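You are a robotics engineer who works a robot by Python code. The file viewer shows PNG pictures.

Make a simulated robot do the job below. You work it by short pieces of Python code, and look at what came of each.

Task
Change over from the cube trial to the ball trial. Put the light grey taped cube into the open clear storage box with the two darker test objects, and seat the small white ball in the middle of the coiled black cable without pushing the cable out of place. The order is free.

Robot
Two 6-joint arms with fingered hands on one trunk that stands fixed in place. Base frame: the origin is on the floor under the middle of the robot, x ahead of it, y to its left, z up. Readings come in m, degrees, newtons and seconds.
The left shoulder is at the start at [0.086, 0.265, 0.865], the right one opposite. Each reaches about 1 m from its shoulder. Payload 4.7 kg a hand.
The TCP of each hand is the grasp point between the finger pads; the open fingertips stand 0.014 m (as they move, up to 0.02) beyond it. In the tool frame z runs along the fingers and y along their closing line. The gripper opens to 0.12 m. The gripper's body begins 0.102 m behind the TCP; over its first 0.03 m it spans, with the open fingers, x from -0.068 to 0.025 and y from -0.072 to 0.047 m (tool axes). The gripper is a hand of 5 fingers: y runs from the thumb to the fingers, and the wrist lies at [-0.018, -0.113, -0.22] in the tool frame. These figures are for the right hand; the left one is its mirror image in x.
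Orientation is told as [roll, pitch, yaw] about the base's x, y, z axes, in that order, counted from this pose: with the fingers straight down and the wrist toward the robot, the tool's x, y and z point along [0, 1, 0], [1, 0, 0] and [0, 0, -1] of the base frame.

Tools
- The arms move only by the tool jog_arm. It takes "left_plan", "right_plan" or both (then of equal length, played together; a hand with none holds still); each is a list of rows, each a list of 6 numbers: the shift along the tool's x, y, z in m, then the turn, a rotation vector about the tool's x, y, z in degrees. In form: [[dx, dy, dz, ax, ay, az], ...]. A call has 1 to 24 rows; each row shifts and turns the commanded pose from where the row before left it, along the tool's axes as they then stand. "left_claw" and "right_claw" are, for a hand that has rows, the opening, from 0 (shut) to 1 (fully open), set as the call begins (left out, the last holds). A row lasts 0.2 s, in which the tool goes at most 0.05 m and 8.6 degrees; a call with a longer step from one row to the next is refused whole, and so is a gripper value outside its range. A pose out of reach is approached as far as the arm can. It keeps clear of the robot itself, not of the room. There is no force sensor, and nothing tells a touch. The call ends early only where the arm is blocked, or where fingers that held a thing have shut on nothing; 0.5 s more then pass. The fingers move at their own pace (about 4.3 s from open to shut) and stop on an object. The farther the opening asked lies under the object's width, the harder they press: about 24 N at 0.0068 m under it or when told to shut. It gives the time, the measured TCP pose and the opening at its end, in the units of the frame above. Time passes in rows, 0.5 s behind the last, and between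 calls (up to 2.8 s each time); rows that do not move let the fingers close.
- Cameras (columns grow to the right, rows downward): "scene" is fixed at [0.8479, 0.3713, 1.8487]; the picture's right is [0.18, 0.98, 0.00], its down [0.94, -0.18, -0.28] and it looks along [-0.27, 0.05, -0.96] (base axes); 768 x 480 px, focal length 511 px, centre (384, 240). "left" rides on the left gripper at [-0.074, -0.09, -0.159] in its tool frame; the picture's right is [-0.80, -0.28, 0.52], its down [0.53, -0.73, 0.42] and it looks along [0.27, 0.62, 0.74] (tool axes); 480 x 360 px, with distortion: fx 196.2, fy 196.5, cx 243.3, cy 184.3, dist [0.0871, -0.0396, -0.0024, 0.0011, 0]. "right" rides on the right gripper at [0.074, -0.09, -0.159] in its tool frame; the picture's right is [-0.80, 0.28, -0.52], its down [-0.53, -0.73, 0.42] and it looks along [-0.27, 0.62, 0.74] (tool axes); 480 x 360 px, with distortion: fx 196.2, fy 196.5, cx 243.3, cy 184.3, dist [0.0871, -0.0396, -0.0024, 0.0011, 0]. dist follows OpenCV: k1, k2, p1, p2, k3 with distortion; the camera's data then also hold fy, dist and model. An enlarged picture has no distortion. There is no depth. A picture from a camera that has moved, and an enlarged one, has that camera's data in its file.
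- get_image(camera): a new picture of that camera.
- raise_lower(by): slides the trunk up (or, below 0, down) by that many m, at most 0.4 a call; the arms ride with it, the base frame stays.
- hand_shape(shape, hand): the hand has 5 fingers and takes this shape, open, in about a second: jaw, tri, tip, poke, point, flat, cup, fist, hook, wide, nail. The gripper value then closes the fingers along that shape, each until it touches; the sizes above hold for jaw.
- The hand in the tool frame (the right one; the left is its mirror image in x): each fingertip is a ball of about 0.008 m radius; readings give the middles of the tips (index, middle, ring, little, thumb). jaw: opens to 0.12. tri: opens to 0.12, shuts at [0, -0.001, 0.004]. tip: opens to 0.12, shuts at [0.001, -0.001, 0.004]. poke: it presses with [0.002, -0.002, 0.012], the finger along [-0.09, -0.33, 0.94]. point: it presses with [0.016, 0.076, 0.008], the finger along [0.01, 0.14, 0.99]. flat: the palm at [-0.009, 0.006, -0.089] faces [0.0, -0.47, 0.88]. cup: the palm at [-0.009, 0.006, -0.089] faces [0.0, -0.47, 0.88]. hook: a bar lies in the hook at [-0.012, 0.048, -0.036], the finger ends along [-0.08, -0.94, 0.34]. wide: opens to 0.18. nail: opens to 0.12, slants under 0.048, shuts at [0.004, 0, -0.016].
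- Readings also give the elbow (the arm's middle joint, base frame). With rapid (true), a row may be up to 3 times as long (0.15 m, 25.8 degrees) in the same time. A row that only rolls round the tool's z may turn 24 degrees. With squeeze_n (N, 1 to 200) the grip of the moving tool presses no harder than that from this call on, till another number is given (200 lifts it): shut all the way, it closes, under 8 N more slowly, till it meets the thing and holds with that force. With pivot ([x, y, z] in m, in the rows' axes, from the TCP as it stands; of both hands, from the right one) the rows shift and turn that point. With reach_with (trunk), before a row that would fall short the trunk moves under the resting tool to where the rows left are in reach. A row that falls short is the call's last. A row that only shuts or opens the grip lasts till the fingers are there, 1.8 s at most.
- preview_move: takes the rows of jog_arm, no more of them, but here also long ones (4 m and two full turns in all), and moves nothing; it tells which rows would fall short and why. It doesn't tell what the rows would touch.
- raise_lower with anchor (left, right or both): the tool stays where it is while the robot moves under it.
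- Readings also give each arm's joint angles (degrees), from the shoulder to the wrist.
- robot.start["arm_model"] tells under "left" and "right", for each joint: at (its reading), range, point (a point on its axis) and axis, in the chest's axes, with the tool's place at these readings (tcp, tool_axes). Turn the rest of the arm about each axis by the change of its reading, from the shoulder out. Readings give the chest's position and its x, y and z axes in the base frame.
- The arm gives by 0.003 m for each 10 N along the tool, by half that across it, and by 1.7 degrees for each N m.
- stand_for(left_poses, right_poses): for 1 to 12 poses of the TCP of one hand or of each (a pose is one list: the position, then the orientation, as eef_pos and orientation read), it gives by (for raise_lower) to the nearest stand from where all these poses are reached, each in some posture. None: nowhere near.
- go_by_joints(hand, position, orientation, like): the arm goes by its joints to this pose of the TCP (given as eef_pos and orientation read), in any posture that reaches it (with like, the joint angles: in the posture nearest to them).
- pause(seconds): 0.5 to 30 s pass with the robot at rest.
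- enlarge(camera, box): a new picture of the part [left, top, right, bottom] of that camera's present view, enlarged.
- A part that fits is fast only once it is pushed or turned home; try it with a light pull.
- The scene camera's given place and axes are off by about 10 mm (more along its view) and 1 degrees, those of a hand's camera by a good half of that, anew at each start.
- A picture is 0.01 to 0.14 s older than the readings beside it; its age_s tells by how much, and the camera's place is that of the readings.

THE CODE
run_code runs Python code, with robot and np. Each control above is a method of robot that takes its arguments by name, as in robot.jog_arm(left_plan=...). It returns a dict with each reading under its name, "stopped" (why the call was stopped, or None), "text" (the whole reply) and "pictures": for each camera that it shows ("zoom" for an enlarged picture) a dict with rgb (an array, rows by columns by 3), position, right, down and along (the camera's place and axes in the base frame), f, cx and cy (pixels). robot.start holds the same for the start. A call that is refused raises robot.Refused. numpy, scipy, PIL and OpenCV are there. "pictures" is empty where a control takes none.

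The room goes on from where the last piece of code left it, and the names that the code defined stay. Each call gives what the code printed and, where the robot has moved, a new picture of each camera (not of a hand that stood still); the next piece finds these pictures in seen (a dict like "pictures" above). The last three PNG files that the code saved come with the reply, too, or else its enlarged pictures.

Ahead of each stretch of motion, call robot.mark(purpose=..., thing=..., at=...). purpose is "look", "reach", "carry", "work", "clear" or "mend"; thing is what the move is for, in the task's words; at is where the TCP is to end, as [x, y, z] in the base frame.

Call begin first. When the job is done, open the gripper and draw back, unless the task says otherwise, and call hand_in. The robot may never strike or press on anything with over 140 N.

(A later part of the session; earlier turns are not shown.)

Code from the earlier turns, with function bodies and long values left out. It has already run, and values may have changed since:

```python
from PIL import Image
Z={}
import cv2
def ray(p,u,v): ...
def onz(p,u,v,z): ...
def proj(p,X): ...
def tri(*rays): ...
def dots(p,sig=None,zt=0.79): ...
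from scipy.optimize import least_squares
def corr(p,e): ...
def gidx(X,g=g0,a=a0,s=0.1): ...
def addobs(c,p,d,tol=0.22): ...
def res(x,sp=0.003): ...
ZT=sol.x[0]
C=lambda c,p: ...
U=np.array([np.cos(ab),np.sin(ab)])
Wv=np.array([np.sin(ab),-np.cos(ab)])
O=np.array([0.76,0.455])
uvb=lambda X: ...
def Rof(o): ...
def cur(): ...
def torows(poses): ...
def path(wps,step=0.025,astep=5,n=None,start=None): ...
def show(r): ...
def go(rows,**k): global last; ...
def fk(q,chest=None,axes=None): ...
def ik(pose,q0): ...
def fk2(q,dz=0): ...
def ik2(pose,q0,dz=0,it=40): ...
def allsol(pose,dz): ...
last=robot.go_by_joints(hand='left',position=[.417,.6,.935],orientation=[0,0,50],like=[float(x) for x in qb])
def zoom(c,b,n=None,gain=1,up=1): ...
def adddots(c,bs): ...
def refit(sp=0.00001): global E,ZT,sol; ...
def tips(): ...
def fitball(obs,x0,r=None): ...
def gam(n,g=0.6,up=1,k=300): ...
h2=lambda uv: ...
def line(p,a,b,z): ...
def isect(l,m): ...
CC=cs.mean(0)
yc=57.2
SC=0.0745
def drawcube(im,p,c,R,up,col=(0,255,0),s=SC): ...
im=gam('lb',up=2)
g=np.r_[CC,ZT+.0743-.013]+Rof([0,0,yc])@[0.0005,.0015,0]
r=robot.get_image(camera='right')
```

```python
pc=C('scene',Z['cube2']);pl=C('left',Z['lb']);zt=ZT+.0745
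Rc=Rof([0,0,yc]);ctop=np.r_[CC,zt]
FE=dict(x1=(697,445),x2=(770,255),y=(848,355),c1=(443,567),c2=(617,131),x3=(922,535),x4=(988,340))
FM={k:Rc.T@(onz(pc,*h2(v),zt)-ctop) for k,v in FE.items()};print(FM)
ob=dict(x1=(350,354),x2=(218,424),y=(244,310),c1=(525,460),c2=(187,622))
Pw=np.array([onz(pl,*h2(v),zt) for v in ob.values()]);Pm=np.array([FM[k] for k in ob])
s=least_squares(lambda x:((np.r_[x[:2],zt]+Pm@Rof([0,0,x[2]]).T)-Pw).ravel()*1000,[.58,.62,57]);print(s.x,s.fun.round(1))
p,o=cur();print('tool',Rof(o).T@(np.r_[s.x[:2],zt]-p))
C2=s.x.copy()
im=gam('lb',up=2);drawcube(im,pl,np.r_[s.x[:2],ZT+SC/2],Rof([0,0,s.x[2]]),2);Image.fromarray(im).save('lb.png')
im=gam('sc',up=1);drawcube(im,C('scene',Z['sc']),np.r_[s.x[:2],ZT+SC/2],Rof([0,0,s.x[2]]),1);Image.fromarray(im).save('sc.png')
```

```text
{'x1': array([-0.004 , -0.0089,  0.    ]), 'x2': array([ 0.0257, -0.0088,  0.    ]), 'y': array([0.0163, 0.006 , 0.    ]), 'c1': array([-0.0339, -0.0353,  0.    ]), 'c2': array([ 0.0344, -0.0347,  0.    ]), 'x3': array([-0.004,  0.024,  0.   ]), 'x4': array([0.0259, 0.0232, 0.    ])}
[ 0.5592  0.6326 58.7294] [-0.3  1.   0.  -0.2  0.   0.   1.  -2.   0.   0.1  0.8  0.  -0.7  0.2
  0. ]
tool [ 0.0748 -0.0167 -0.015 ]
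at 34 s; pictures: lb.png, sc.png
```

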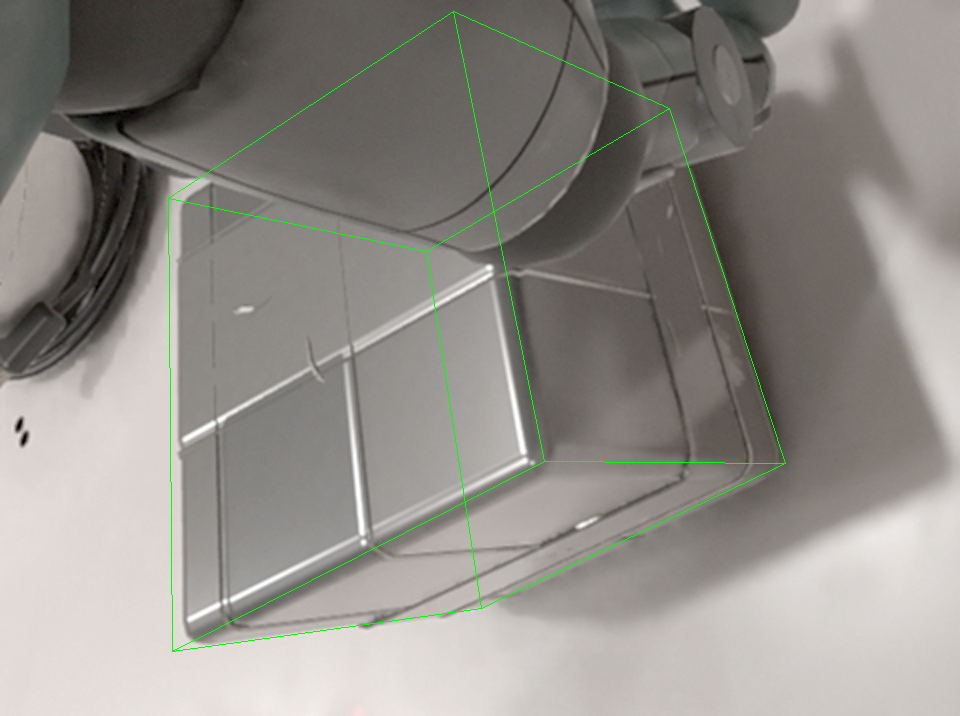

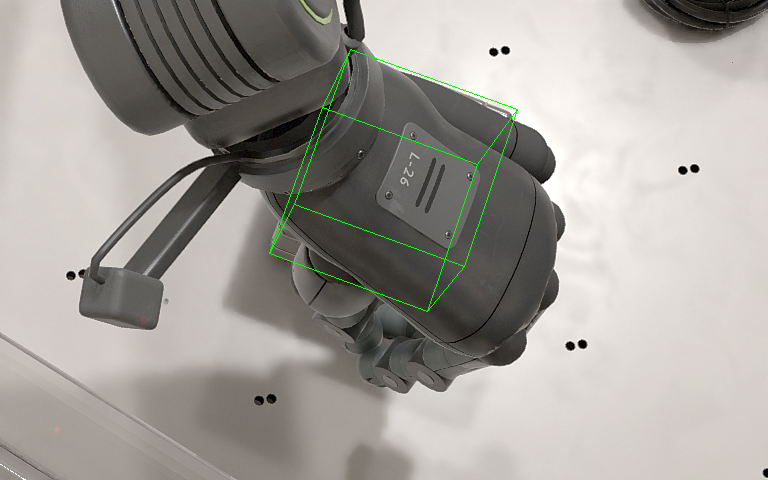

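```python
yc2=float(C2[2]);g=np.r_[C2[:2],ZT+.0743-.015]+Rof([0,0,yc2])@[0,.0015,0]
robot.mark(purpose='mend',thing='light grey taped cube',at=[float(v) for v in g])
p,o=cur()
rows=path([[p[0]-.003,p[1]+.001,.898,0,0,57.2],[(p[0]+g[0])/2,(p[1]+g[1])/2,.917,0,0,58],[g[0],g[1],.905,0,0,yc2]],n=15)
t=robot.preview_move(left_plan=rows)['text'];print(t)
if 'every row' in t: go(rows,left_claw=0.85)
zoom('left',[170,140,350,330],'lb',1.6,2);zoom('scene',[435,175,545,275],'sc',1.5);
im=gam('lb',up=2);drawcube(im,C('left',Z['lb']),np.r_[C2[:2],ZT+SC/2],Rof([0,0,yc2]),2);Image.fromarray(im).save('lb.png')
im=gam('sc',up=1);drawcube(im,C('scene',Z['sc']),np.r_[C2[:2],ZT+SC/2],Rof([0,0,yc2]),1);Image.fromarray(im).save('sc.png')
```

```text
every row is in reach
left fingertips at the last pose, as now bent (base frame): [[0.571, 0.633, 0.901], [0.554, 0.643, 0.902], [0.532, 0.643, 0.979], [0.519, 0.65, 0.986], [0.557, 0.628, 0.903]]
{'stopped': None, 'time': 37.1, 'left_eef_pos': [0.5615, 0.636, 0.9043], 'left_orientation': [-0.1, -0.3, 58.7], 'left_finger_gap': 0.1029, 'left_shape': 'tri', 'left_fingertips': [[-0.0114, 0.0605, 0.0047], [0.0101, 0.0588, 0.0052], [0.0294, -0.0076, -0.0656], [0.0433, -0.0103, -0.0736], [0.0011, -0.06, 0.0035]], 'left_joint angles': [12.2, 55.4, 0.0, 106.5, 23.0, -98.3, 67.4], 'left_elbow': [0.1756, 0.6111, 1.0306], "left joints allow a turn about the tool's z of": [150.0, -20.0], 'chest position': [0.0055, 0.004, 1.258]}
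at 37 s; pictures: scene, left, lb.png, sc.png
```

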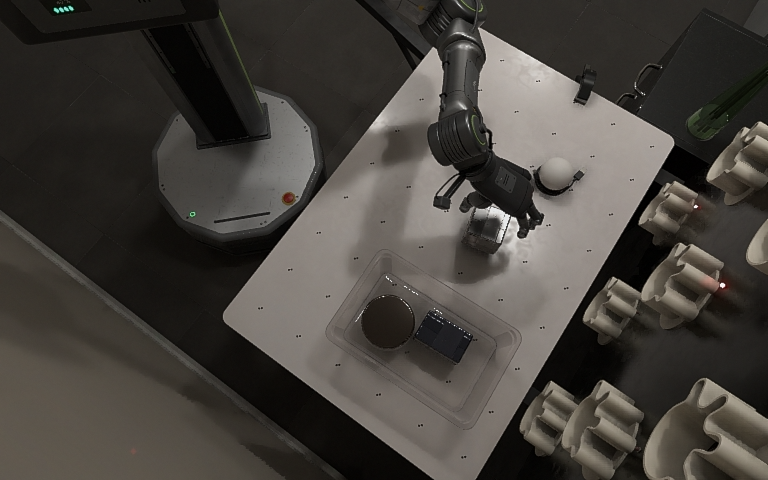

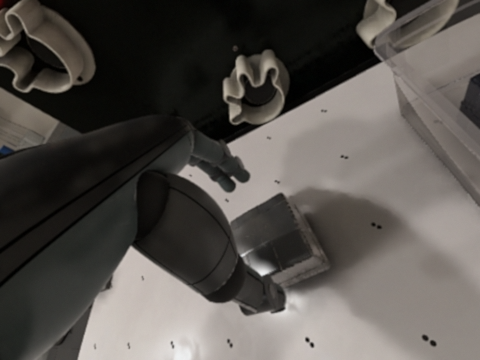

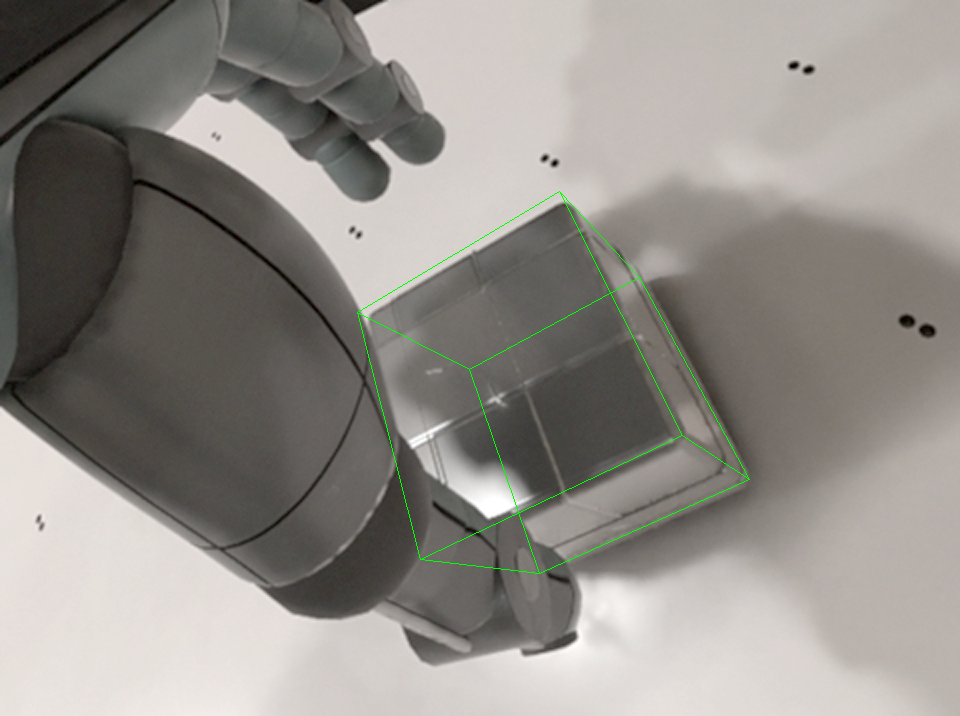

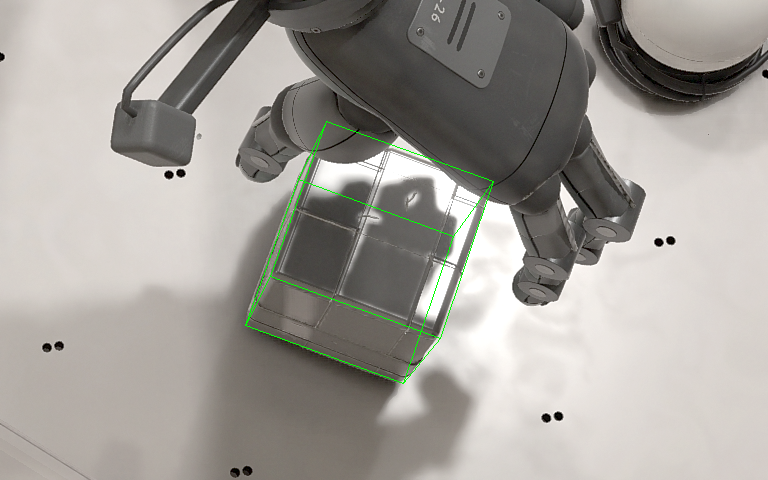

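```python
g=np.r_[C2[:2]+[.0008,-.0005],ZT+.0743-.013]+Rof([0,0,58.2])@[0,.002,0]
robot.mark(purpose='reach',thing='light grey taped cube',at=[float(v) for v in g])
go(path([[*g,0,0,58.2]],n=5),left_claw=0.74)
def cubeview(c,R,sb=[435,175,545,275]):
    zoom('left',[170,140,350,330],'lb',1.6,2);zoom('scene',sb,'sc',1.5)
    im=gam('lb',up=2);drawcube(im,C('left',Z['lb']),c,R,2);Image.fromarray(im).save('lb.png')
    im=gam('sc',up=1);drawcube(im,C('scene',Z['sc']),c,R,1);Image.fromarray(im).save('sc.png')
cubeview(np.r_[C2[:2],ZT+SC/2],Rof([0,0,yc2]))
```

```text
{'stopped': None, 'time': 38.7, 'left_eef_pos': [0.5606, 0.6326, 0.8671], 'left_orientation': [-0.1, 0.2, 58.1], 'left_finger_gap': 0.0883, 'left_shape': 'tri', 'left_fingertips': [[-0.0095, 0.0519, 0.005], [0.0103, 0.0534, 0.0045], [0.0298, -0.0084, -0.0665], [0.0433, -0.0103, -0.0736], [0.0007, -0.0536, 0.003]], 'left_joint angles': [10.4, 51.7, 0.0, 104.1, 19.7, -94.7, 65.7], 'left_elbow': [0.1668, 0.5982, 1.0022], "left joints allow a turn about the tool's z of": [160.0, -30.0], 'chest position': [0.0056, 0.0039, 1.258]}
at 39 s; pictures: scene, left, lb.png, sc.png
```

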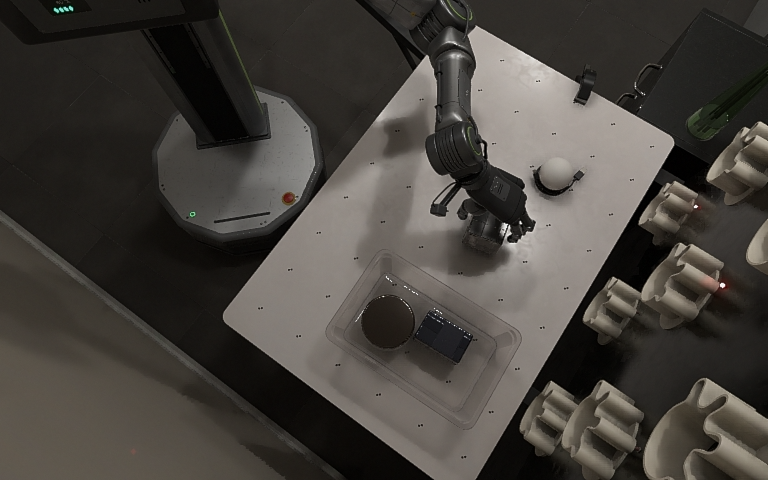

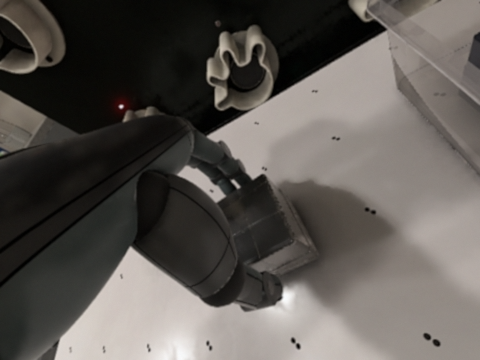

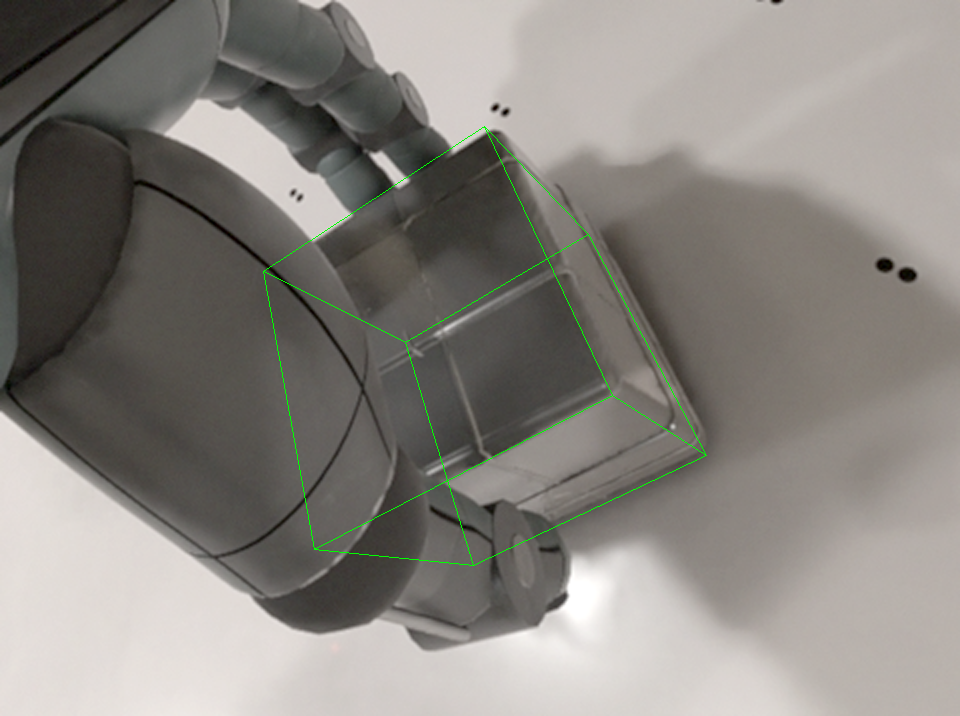

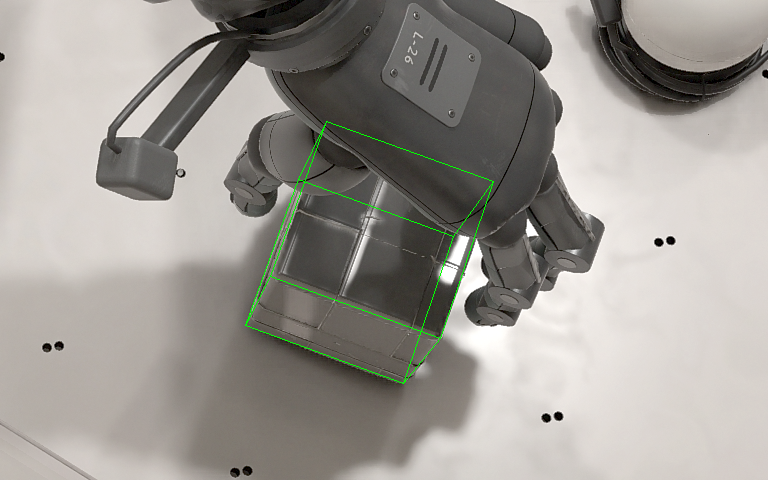

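```python
go([[0,0,.001,0,0,0]]+[[0]*6]*3,left_claw=0.45,squeeze_n=14)
cubeview(np.r_[C2[:2],ZT+SC/2],Rof([0,0,yc2]))
```

```text
{'stopped': None, 'time': 40.2, 'left_eef_pos': [0.5602, 0.6329, 0.8669], 'left_orientation': [-0.2, 0.1, 58.2], 'left_finger_gap': 0.0692, 'left_shape': 'tri', 'left_fingertips': [[-0.0102, 0.0445, 0.0049], [0.0099, 0.0433, 0.0052], [0.0291, -0.008, -0.0732], [0.044, -0.0084, -0.0799], [-0.0003, -0.0436, 0.0039]], 'left_joint angles': [10.4, 51.8, 0.0, 104.1, 19.7, -94.6, 65.8], 'left_elbow': [0.1668, 0.5982, 1.0022], "left joints allow a turn about the tool's z of": [160.0, -30.0], 'chest position': [0.0055, 0.0038, 1.258]}
at 40 s; pictures: scene, left, lb.png, sc.png
```

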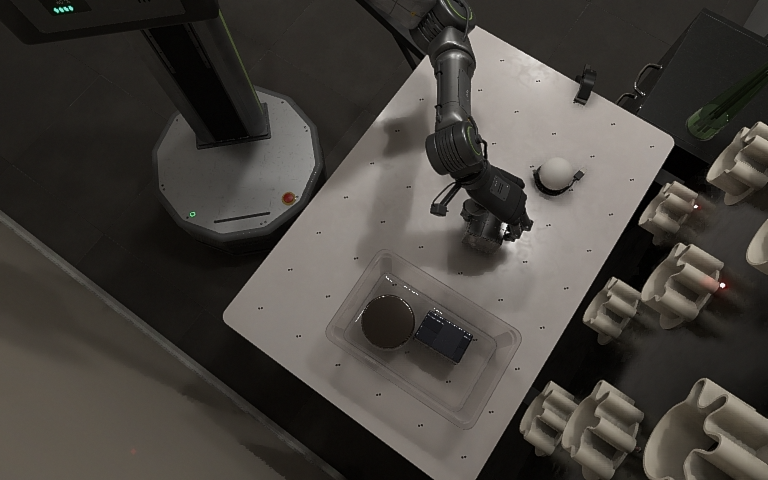

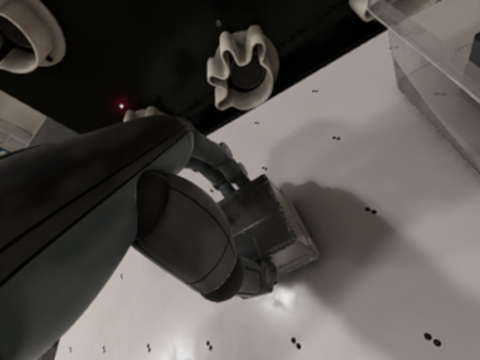

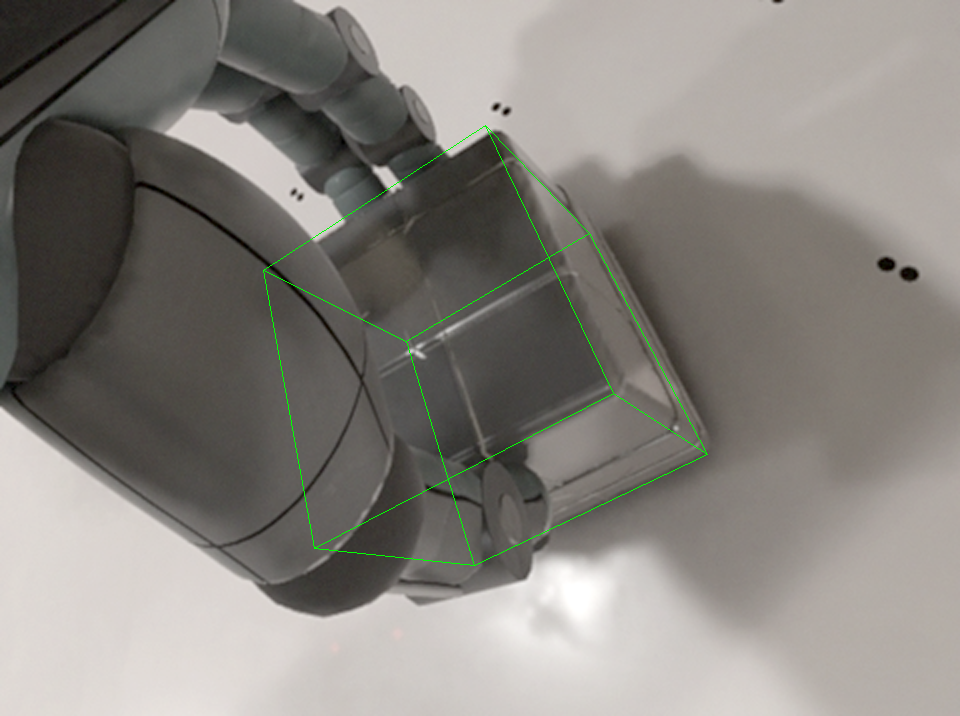

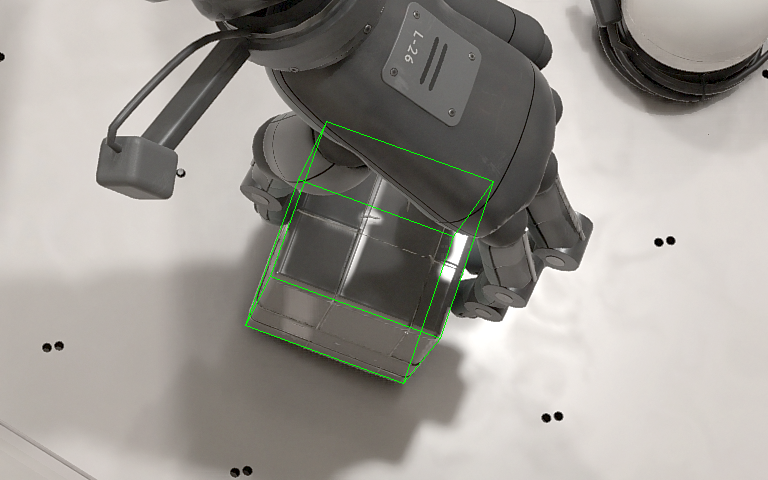

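```python
p,o=cur();R=Rof(o)
ct=R.T@(np.r_[C2[:2]+[.0008,-.0008],ZT+SC/2]-p);cR=R.T@Rof([0,0,58]);print(ct)
def xyb(u,v): return O+u*U+v*Wv
tb=xyb(.058,.047)
robot.mark(purpose='carry',thing='light grey taped cube',at=[*map(float,xyb(.058,.04)),.87])
go(path([[p[0]+.002,p[1]-.001,.895,0,0,58],[p[0]+.02,p[1]-.012,.94,0,0,57]],n=7))
p,o=cur();cubeview(p+Rof(o)@ct,Rof(o)@cR,[435,170,555,280])
```

```text
[-0.0003 -0.001   0.0251]
{'stopped': None, 'time': 42.1, 'left_eef_pos': [0.5811, 0.6216, 0.9387], 'left_orientation': [0.3, 0.1, 57.3], 'left_finger_gap': 0.0693, 'left_shape': 'tri', 'left_fingertips': [[-0.0102, 0.0445, 0.0049], [0.0113, 0.0447, 0.0057], [0.0299, -0.0048, -0.0767], [0.0442, -0.0068, -0.0835], [-0.0003, -0.0436, 0.0039]], 'left_joint angles': [17.2, 55.1, 0.0, 106.5, 24.1, -102.8, 64.8], 'left_elbow': [0.2066, 0.611, 1.0398], "left joints allow a turn about the tool's z of": [150.0, -20.0], 'chest position': [0.0062, 0.0034, 1.2579]}
at 42 s; pictures: scene, left, lb.png, sc.png
```

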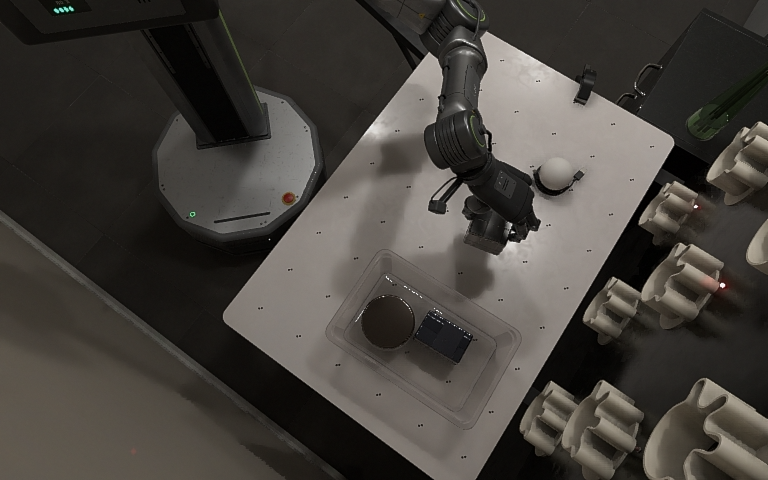

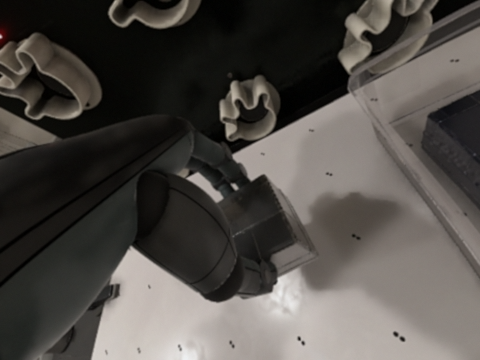

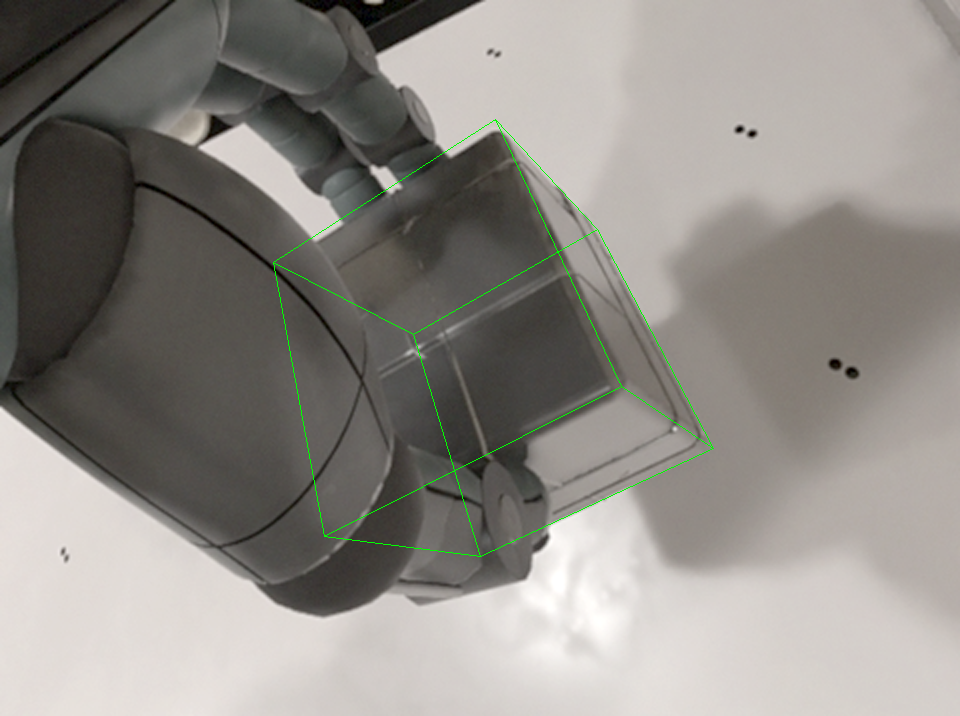

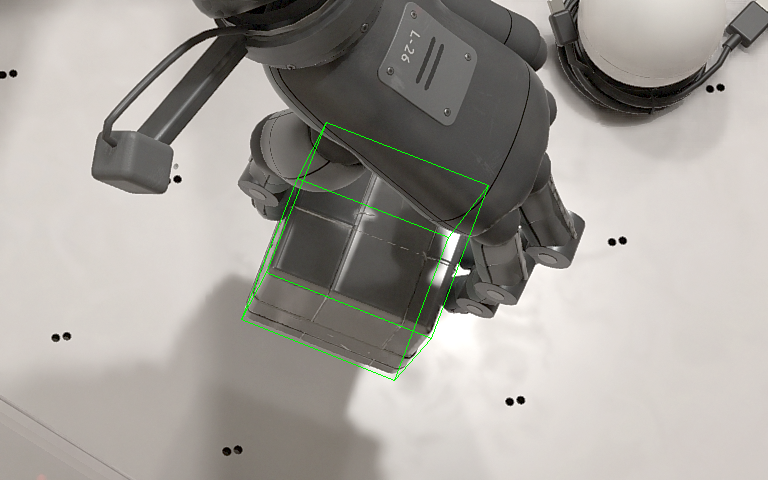

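```python
ct=np.array([.0003,-.002,.0251]);yb=47.7
t=np.r_[xyb(.058,.047),.97-.0251]-Rof([0,0,yb])@ct
rows=path([[.63,.592,.982,0,0,55],[.73,.531,.995,0,0,51],[t[0]-.015,t[1]+.009,.987,0,0,48],[*t,0,0,yb]],step=.022)
tx=robot.preview_move(left_plan=rows)['text'];print(tx)
if 'every row' in tx: go(rows)
p,o=cur();cubeview(p+Rof(o)@ct,Rof(o)@cR,[380,320,520,440]);print(uvb(p+Rof(o)@ct))
zoom('left',[150,100,430,360],'lw',2,2);
```

```text
every row is in reach
left fingertips at the last pose, as now bent (base frame): [[0.871, 0.491, 0.966], [0.856, 0.505, 0.966], [0.809, 0.482, 1.048], [0.797, 0.49, 1.055], [0.804, 0.433, 0.967]]
{'stopped': None, 'time': 46.3, 'left_eef_pos': [0.8342, 0.4657, 0.9697], 'left_orientation': [0.2, 0.2, 47.4], 'left_finger_gap': 0.0691, 'left_shape': 'tri', 'left_fingertips': [[-0.0102, 0.0445, 0.0049], [0.0091, 0.0445, 0.0048], [0.03, -0.0045, -0.0778], [0.0442, -0.0068, -0.0835], [-0.0003, -0.0436, 0.0039]], 'left_joint angles': [51.9, 27.2, 0.0, 66.7, -2.0, -93.6, 44.3], 'left_elbow': [0.4377, 0.4061, 1.0658], "left joints allow a turn about the tool's z of": [100.0, -50.0], 'chest position': [0.0063, 0.0033, 1.2586]}
[0.0559 0.0471]
at 46 s; pictures: scene, left, lb.png, sc.png, lw.png
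```

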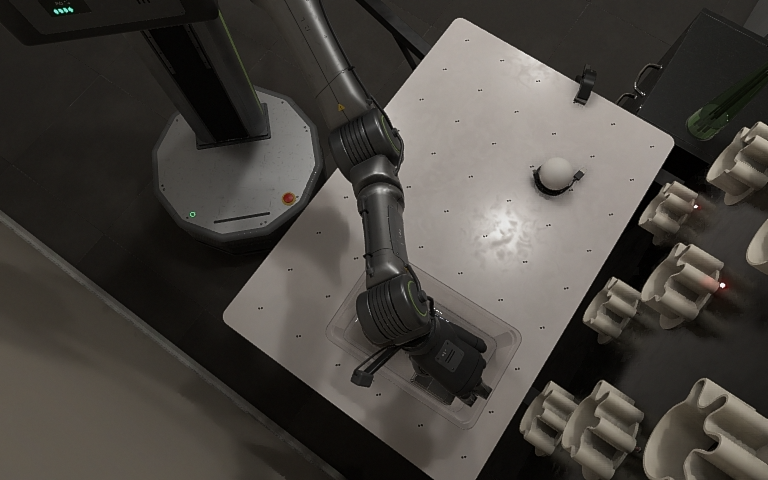

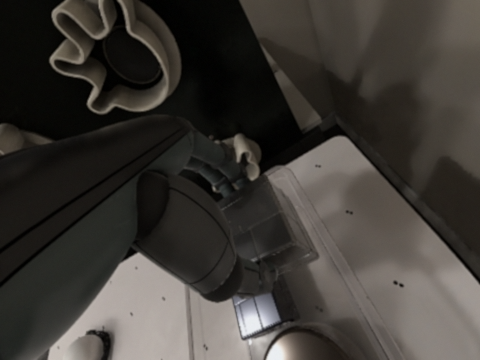

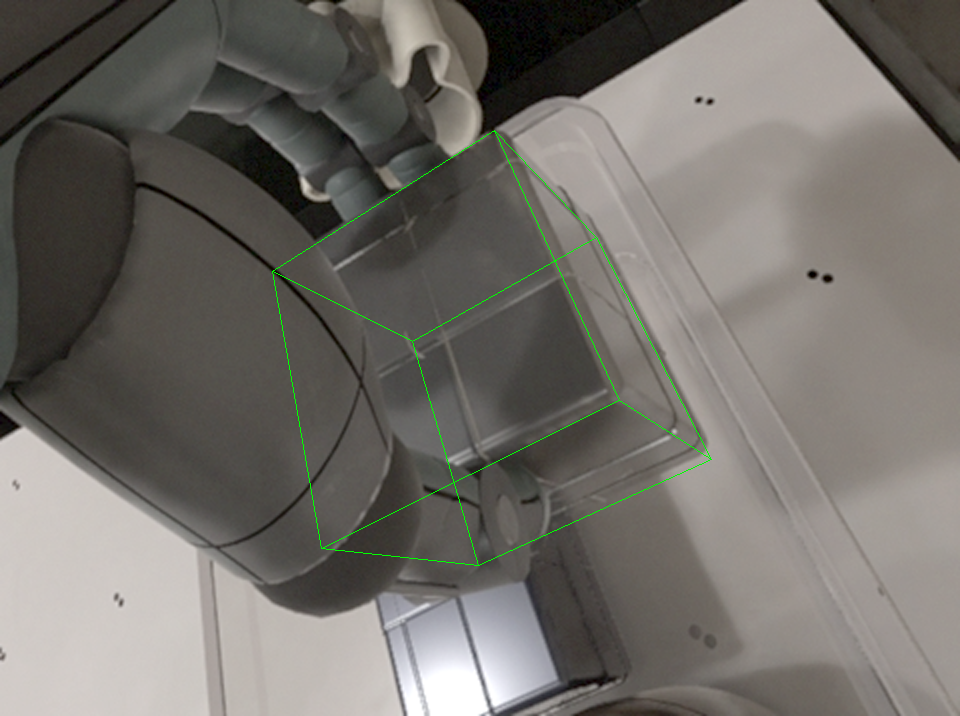

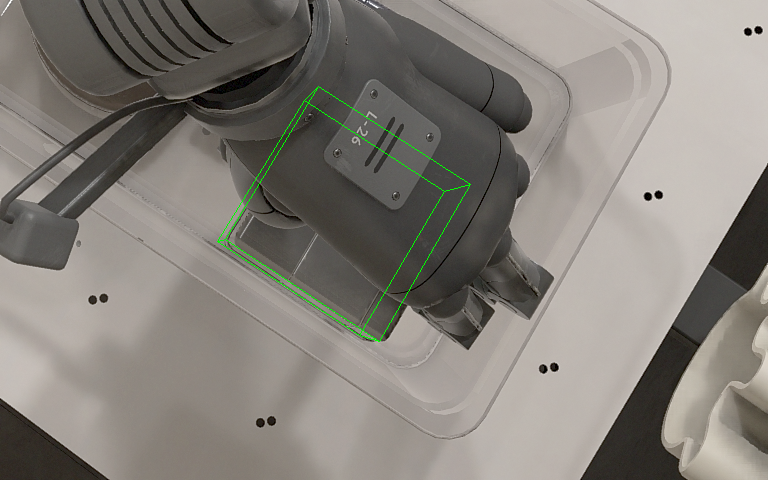

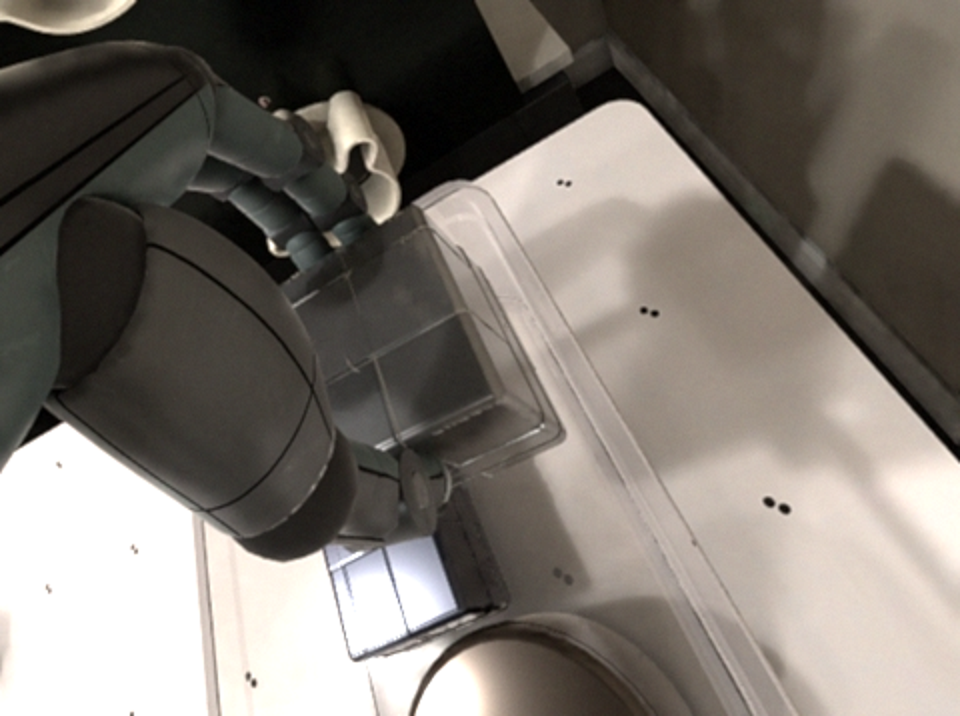

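```python
zoom('scene',[400,355,472,410],'sc');gam('sc',up=2,g=.55)
zoom('right',[0,120,100,235],'rg');gam('rg',up=2,g=.55)
zoom('left',[220,250,400,360],'lw');gam('lw',up=2,g=.55);
```

```text
at 46 s; pictures: sc.png, rg.png, lw.png
```

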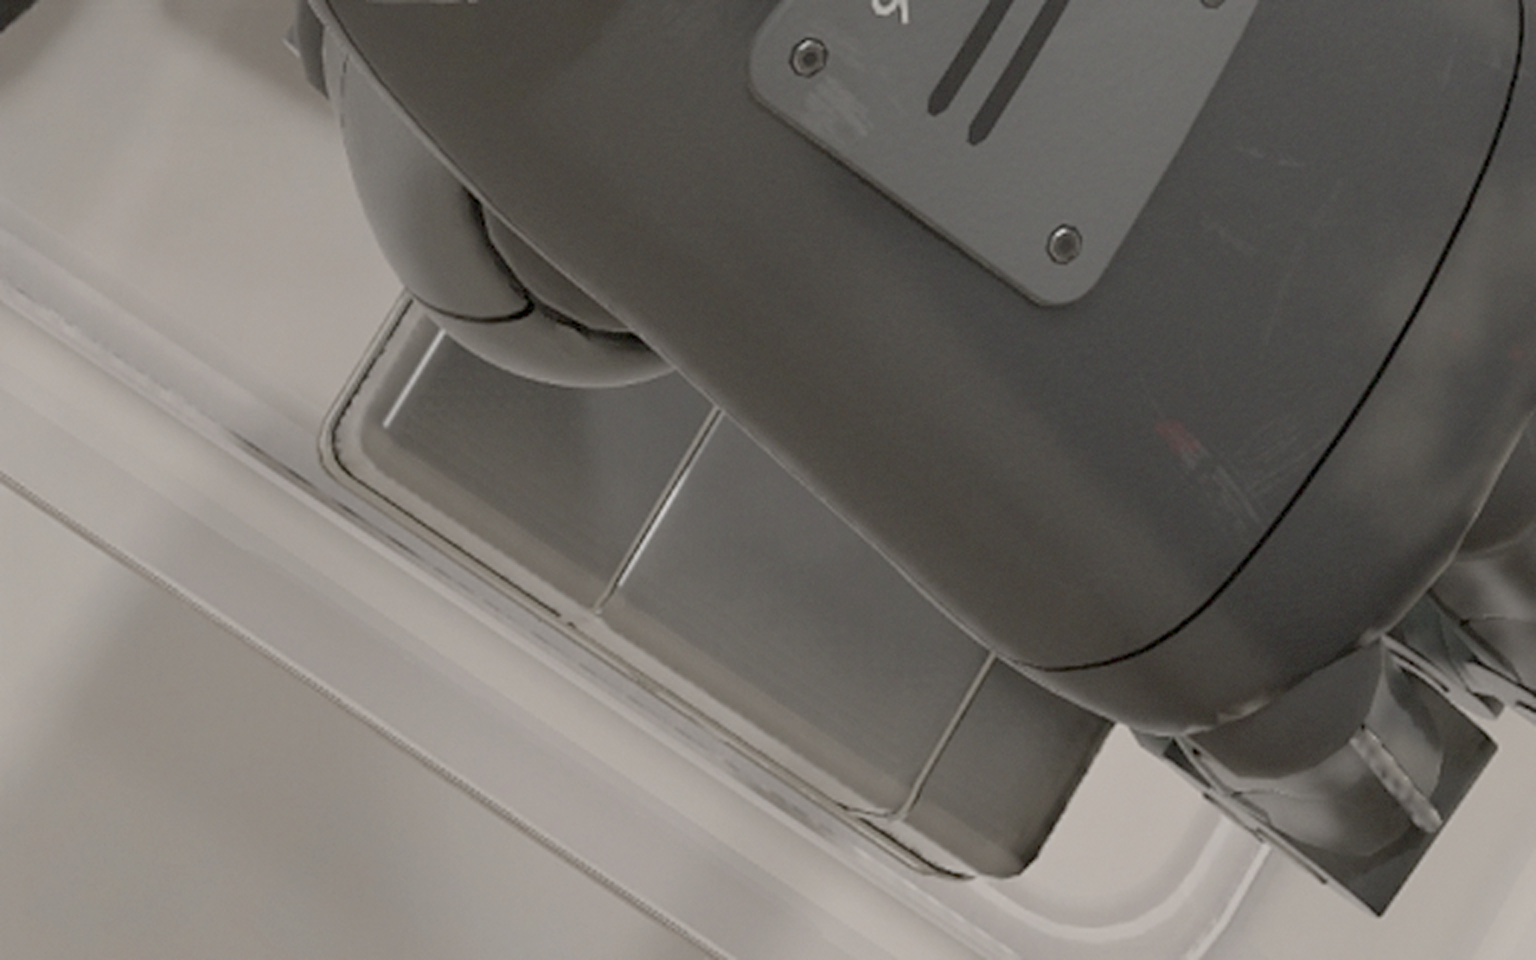

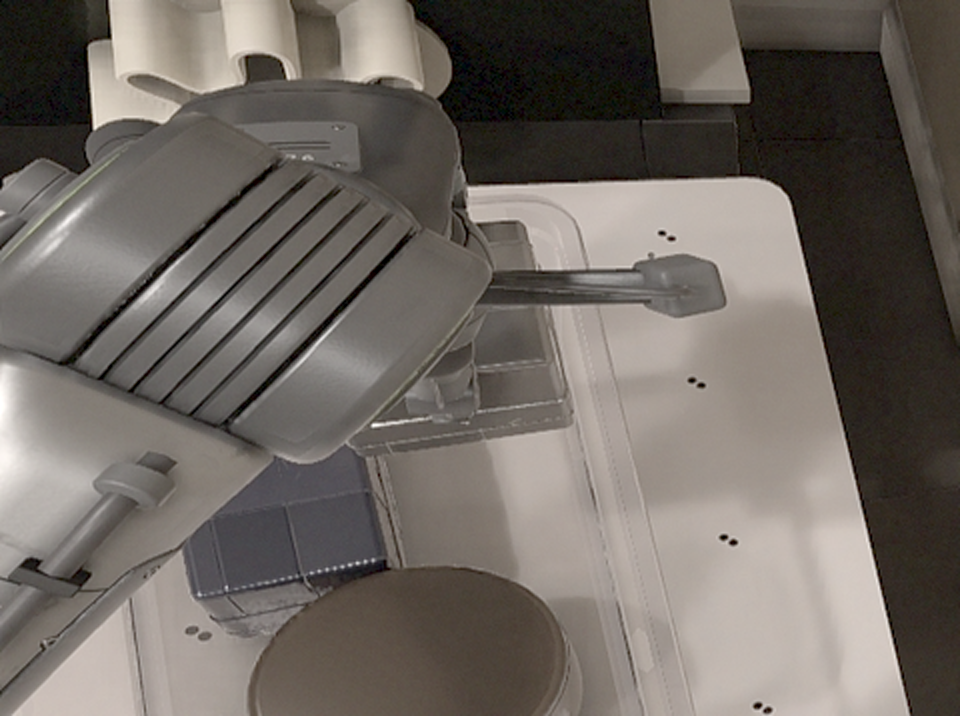

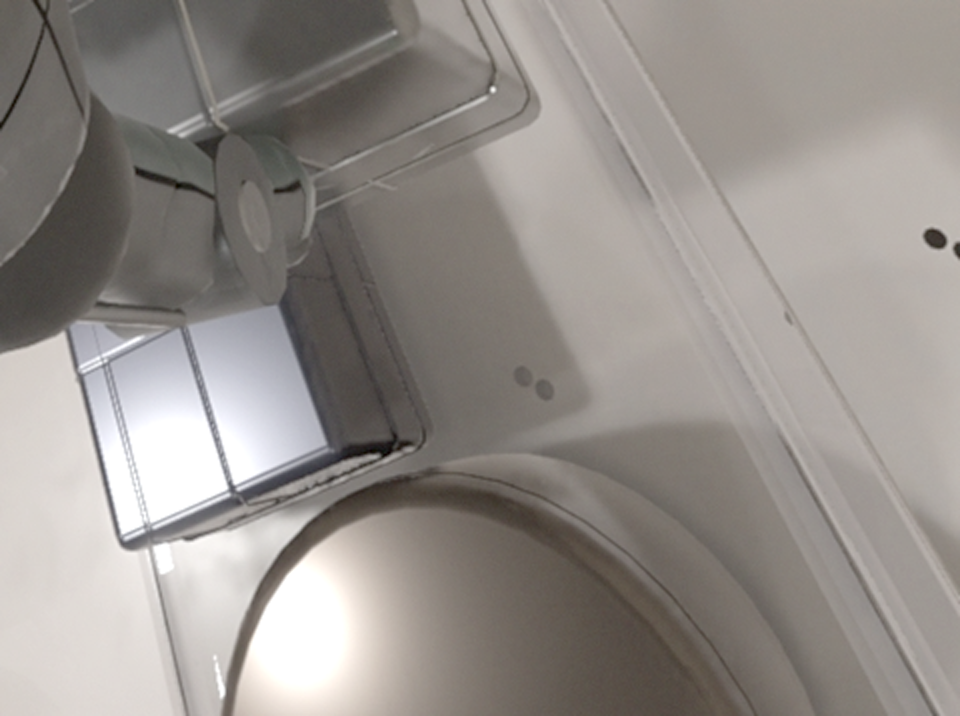

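```python
ps=C('scene',Z['sc']);pr=C('right',Z['rg']);pl=C('left',Z['lw']);zb=cur()[0][2]-.0624
for n,p_,a,b,z in[('band top',ps,(355,478),(930,868),zb+.03),('top edge',ps,(380,470),(980,868),zb+.071),('end',ps,(1110,725),(1035,858),zb+.071),('rim',ps,(0,472),(720,957),ZT+.092),('R band',pr,(357,432),(569,398),zb+.03),('L blue top edge',pl,(290,305),(343,445),ZT+.063),('L blue bottom',pl,(345,210),(431,430),ZT+.005),('L rim',pl,(606,0),(958,600),ZT+.092),('L floor',pl,(650,195),(935,710),ZT+.003),('L cube',pl,(497,0),(539,95),zb+.002)]:
    l=line(p_,a,b,z);print(n,uvb(l[0]),uvb(l[1]),l[2])
pg=C('scene',Z['gap'])
for n,a,b,z in[('blue side',(380,150),(730,360),.012),('blue top edge',(390,120),(760,346),.063)]:
    l=line(pg,a,b,ZT+z);print(n,uvb(l[0]),uvb(l[1]),l[2])
```

```text
band top [0.0252 0.0843] [0.0925 0.0853] 46.7
top edge [0.0254 0.0841] [0.0921 0.0844] 47.2
end [0.0959 0.0667] [0.096  0.0808] -42.1
rim [-0.0049  0.1021] [0.0832 0.1028] 47.0
R band [0.022  0.0139] [0.024  0.0848] -40.9
L blue top edge [0.0158 0.0071] [-0.0126  0.0084] -130.0
L blue bottom [0.0421 0.0083] [-0.0127  0.0086] -132.3
L rim [0.0373 0.1048] [-0.0586  0.1035] -133.3
L floor [0.0159 0.0848] [-0.0834  0.084 ] -133.0
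L cube [0.0427 0.0875] [0.0236 0.086 ] -136.8
blue side [-0.0077  0.0087] [0.0801 0.006 ] 49.2
blue top edge [-0.0092  0.0078] [0.0796 0.0059] 48.7
at 46 s; pictures: none, as the robot has not moved
```

```python
p,o=cur()
go(path([[p[0],p[1],.908,0,0,47.7]],n=8))
def boxview():
    zoom('scene',[400,355,472,410],'sc');gam('sc',up=2,g=.55)
    zoom('right',[0,145,90,235],'rg');gam('rg',up=2,g=.55)
    zoom('left',[170,150,400,360],'lw');gam('lw',up=2,g=.55)
    print('tcp uv',uvb(cur()[0]),'bottom over table',cur()[0][2]-.0624-ZT)
boxview()
```

```text
{'stopped': None, 'time': 48.3, 'left_eef_pos': [0.8355, 0.4657, 0.9082], 'left_orientation': [0.1, -0.2, 47.5], 'left_finger_gap': 0.0691, 'left_shape': 'tri', 'left_fingertips': [[-0.0102, 0.0445, 0.0049], [0.0091, 0.0445, 0.0048], [0.03, -0.0045, -0.0778], [0.0442, -0.0068, -0.0835], [-0.0003, -0.0436, 0.0039]], 'left_joint angles': [48.5, 25.0, 0.0, 63.3, -4.0, -86.5, 46.1], 'left_elbow': [0.4229, 0.3941, 1.0391], "left joints allow a turn about the tool's z of": [90.0, -40.0], 'chest position': [0.0062, 0.0033, 1.2586]}
tcp uv [0.0589 0.0484] bottom over table 0.04127027268963879
at 48 s; pictures: scene, left, sc.png, rg.png, lw.png
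```

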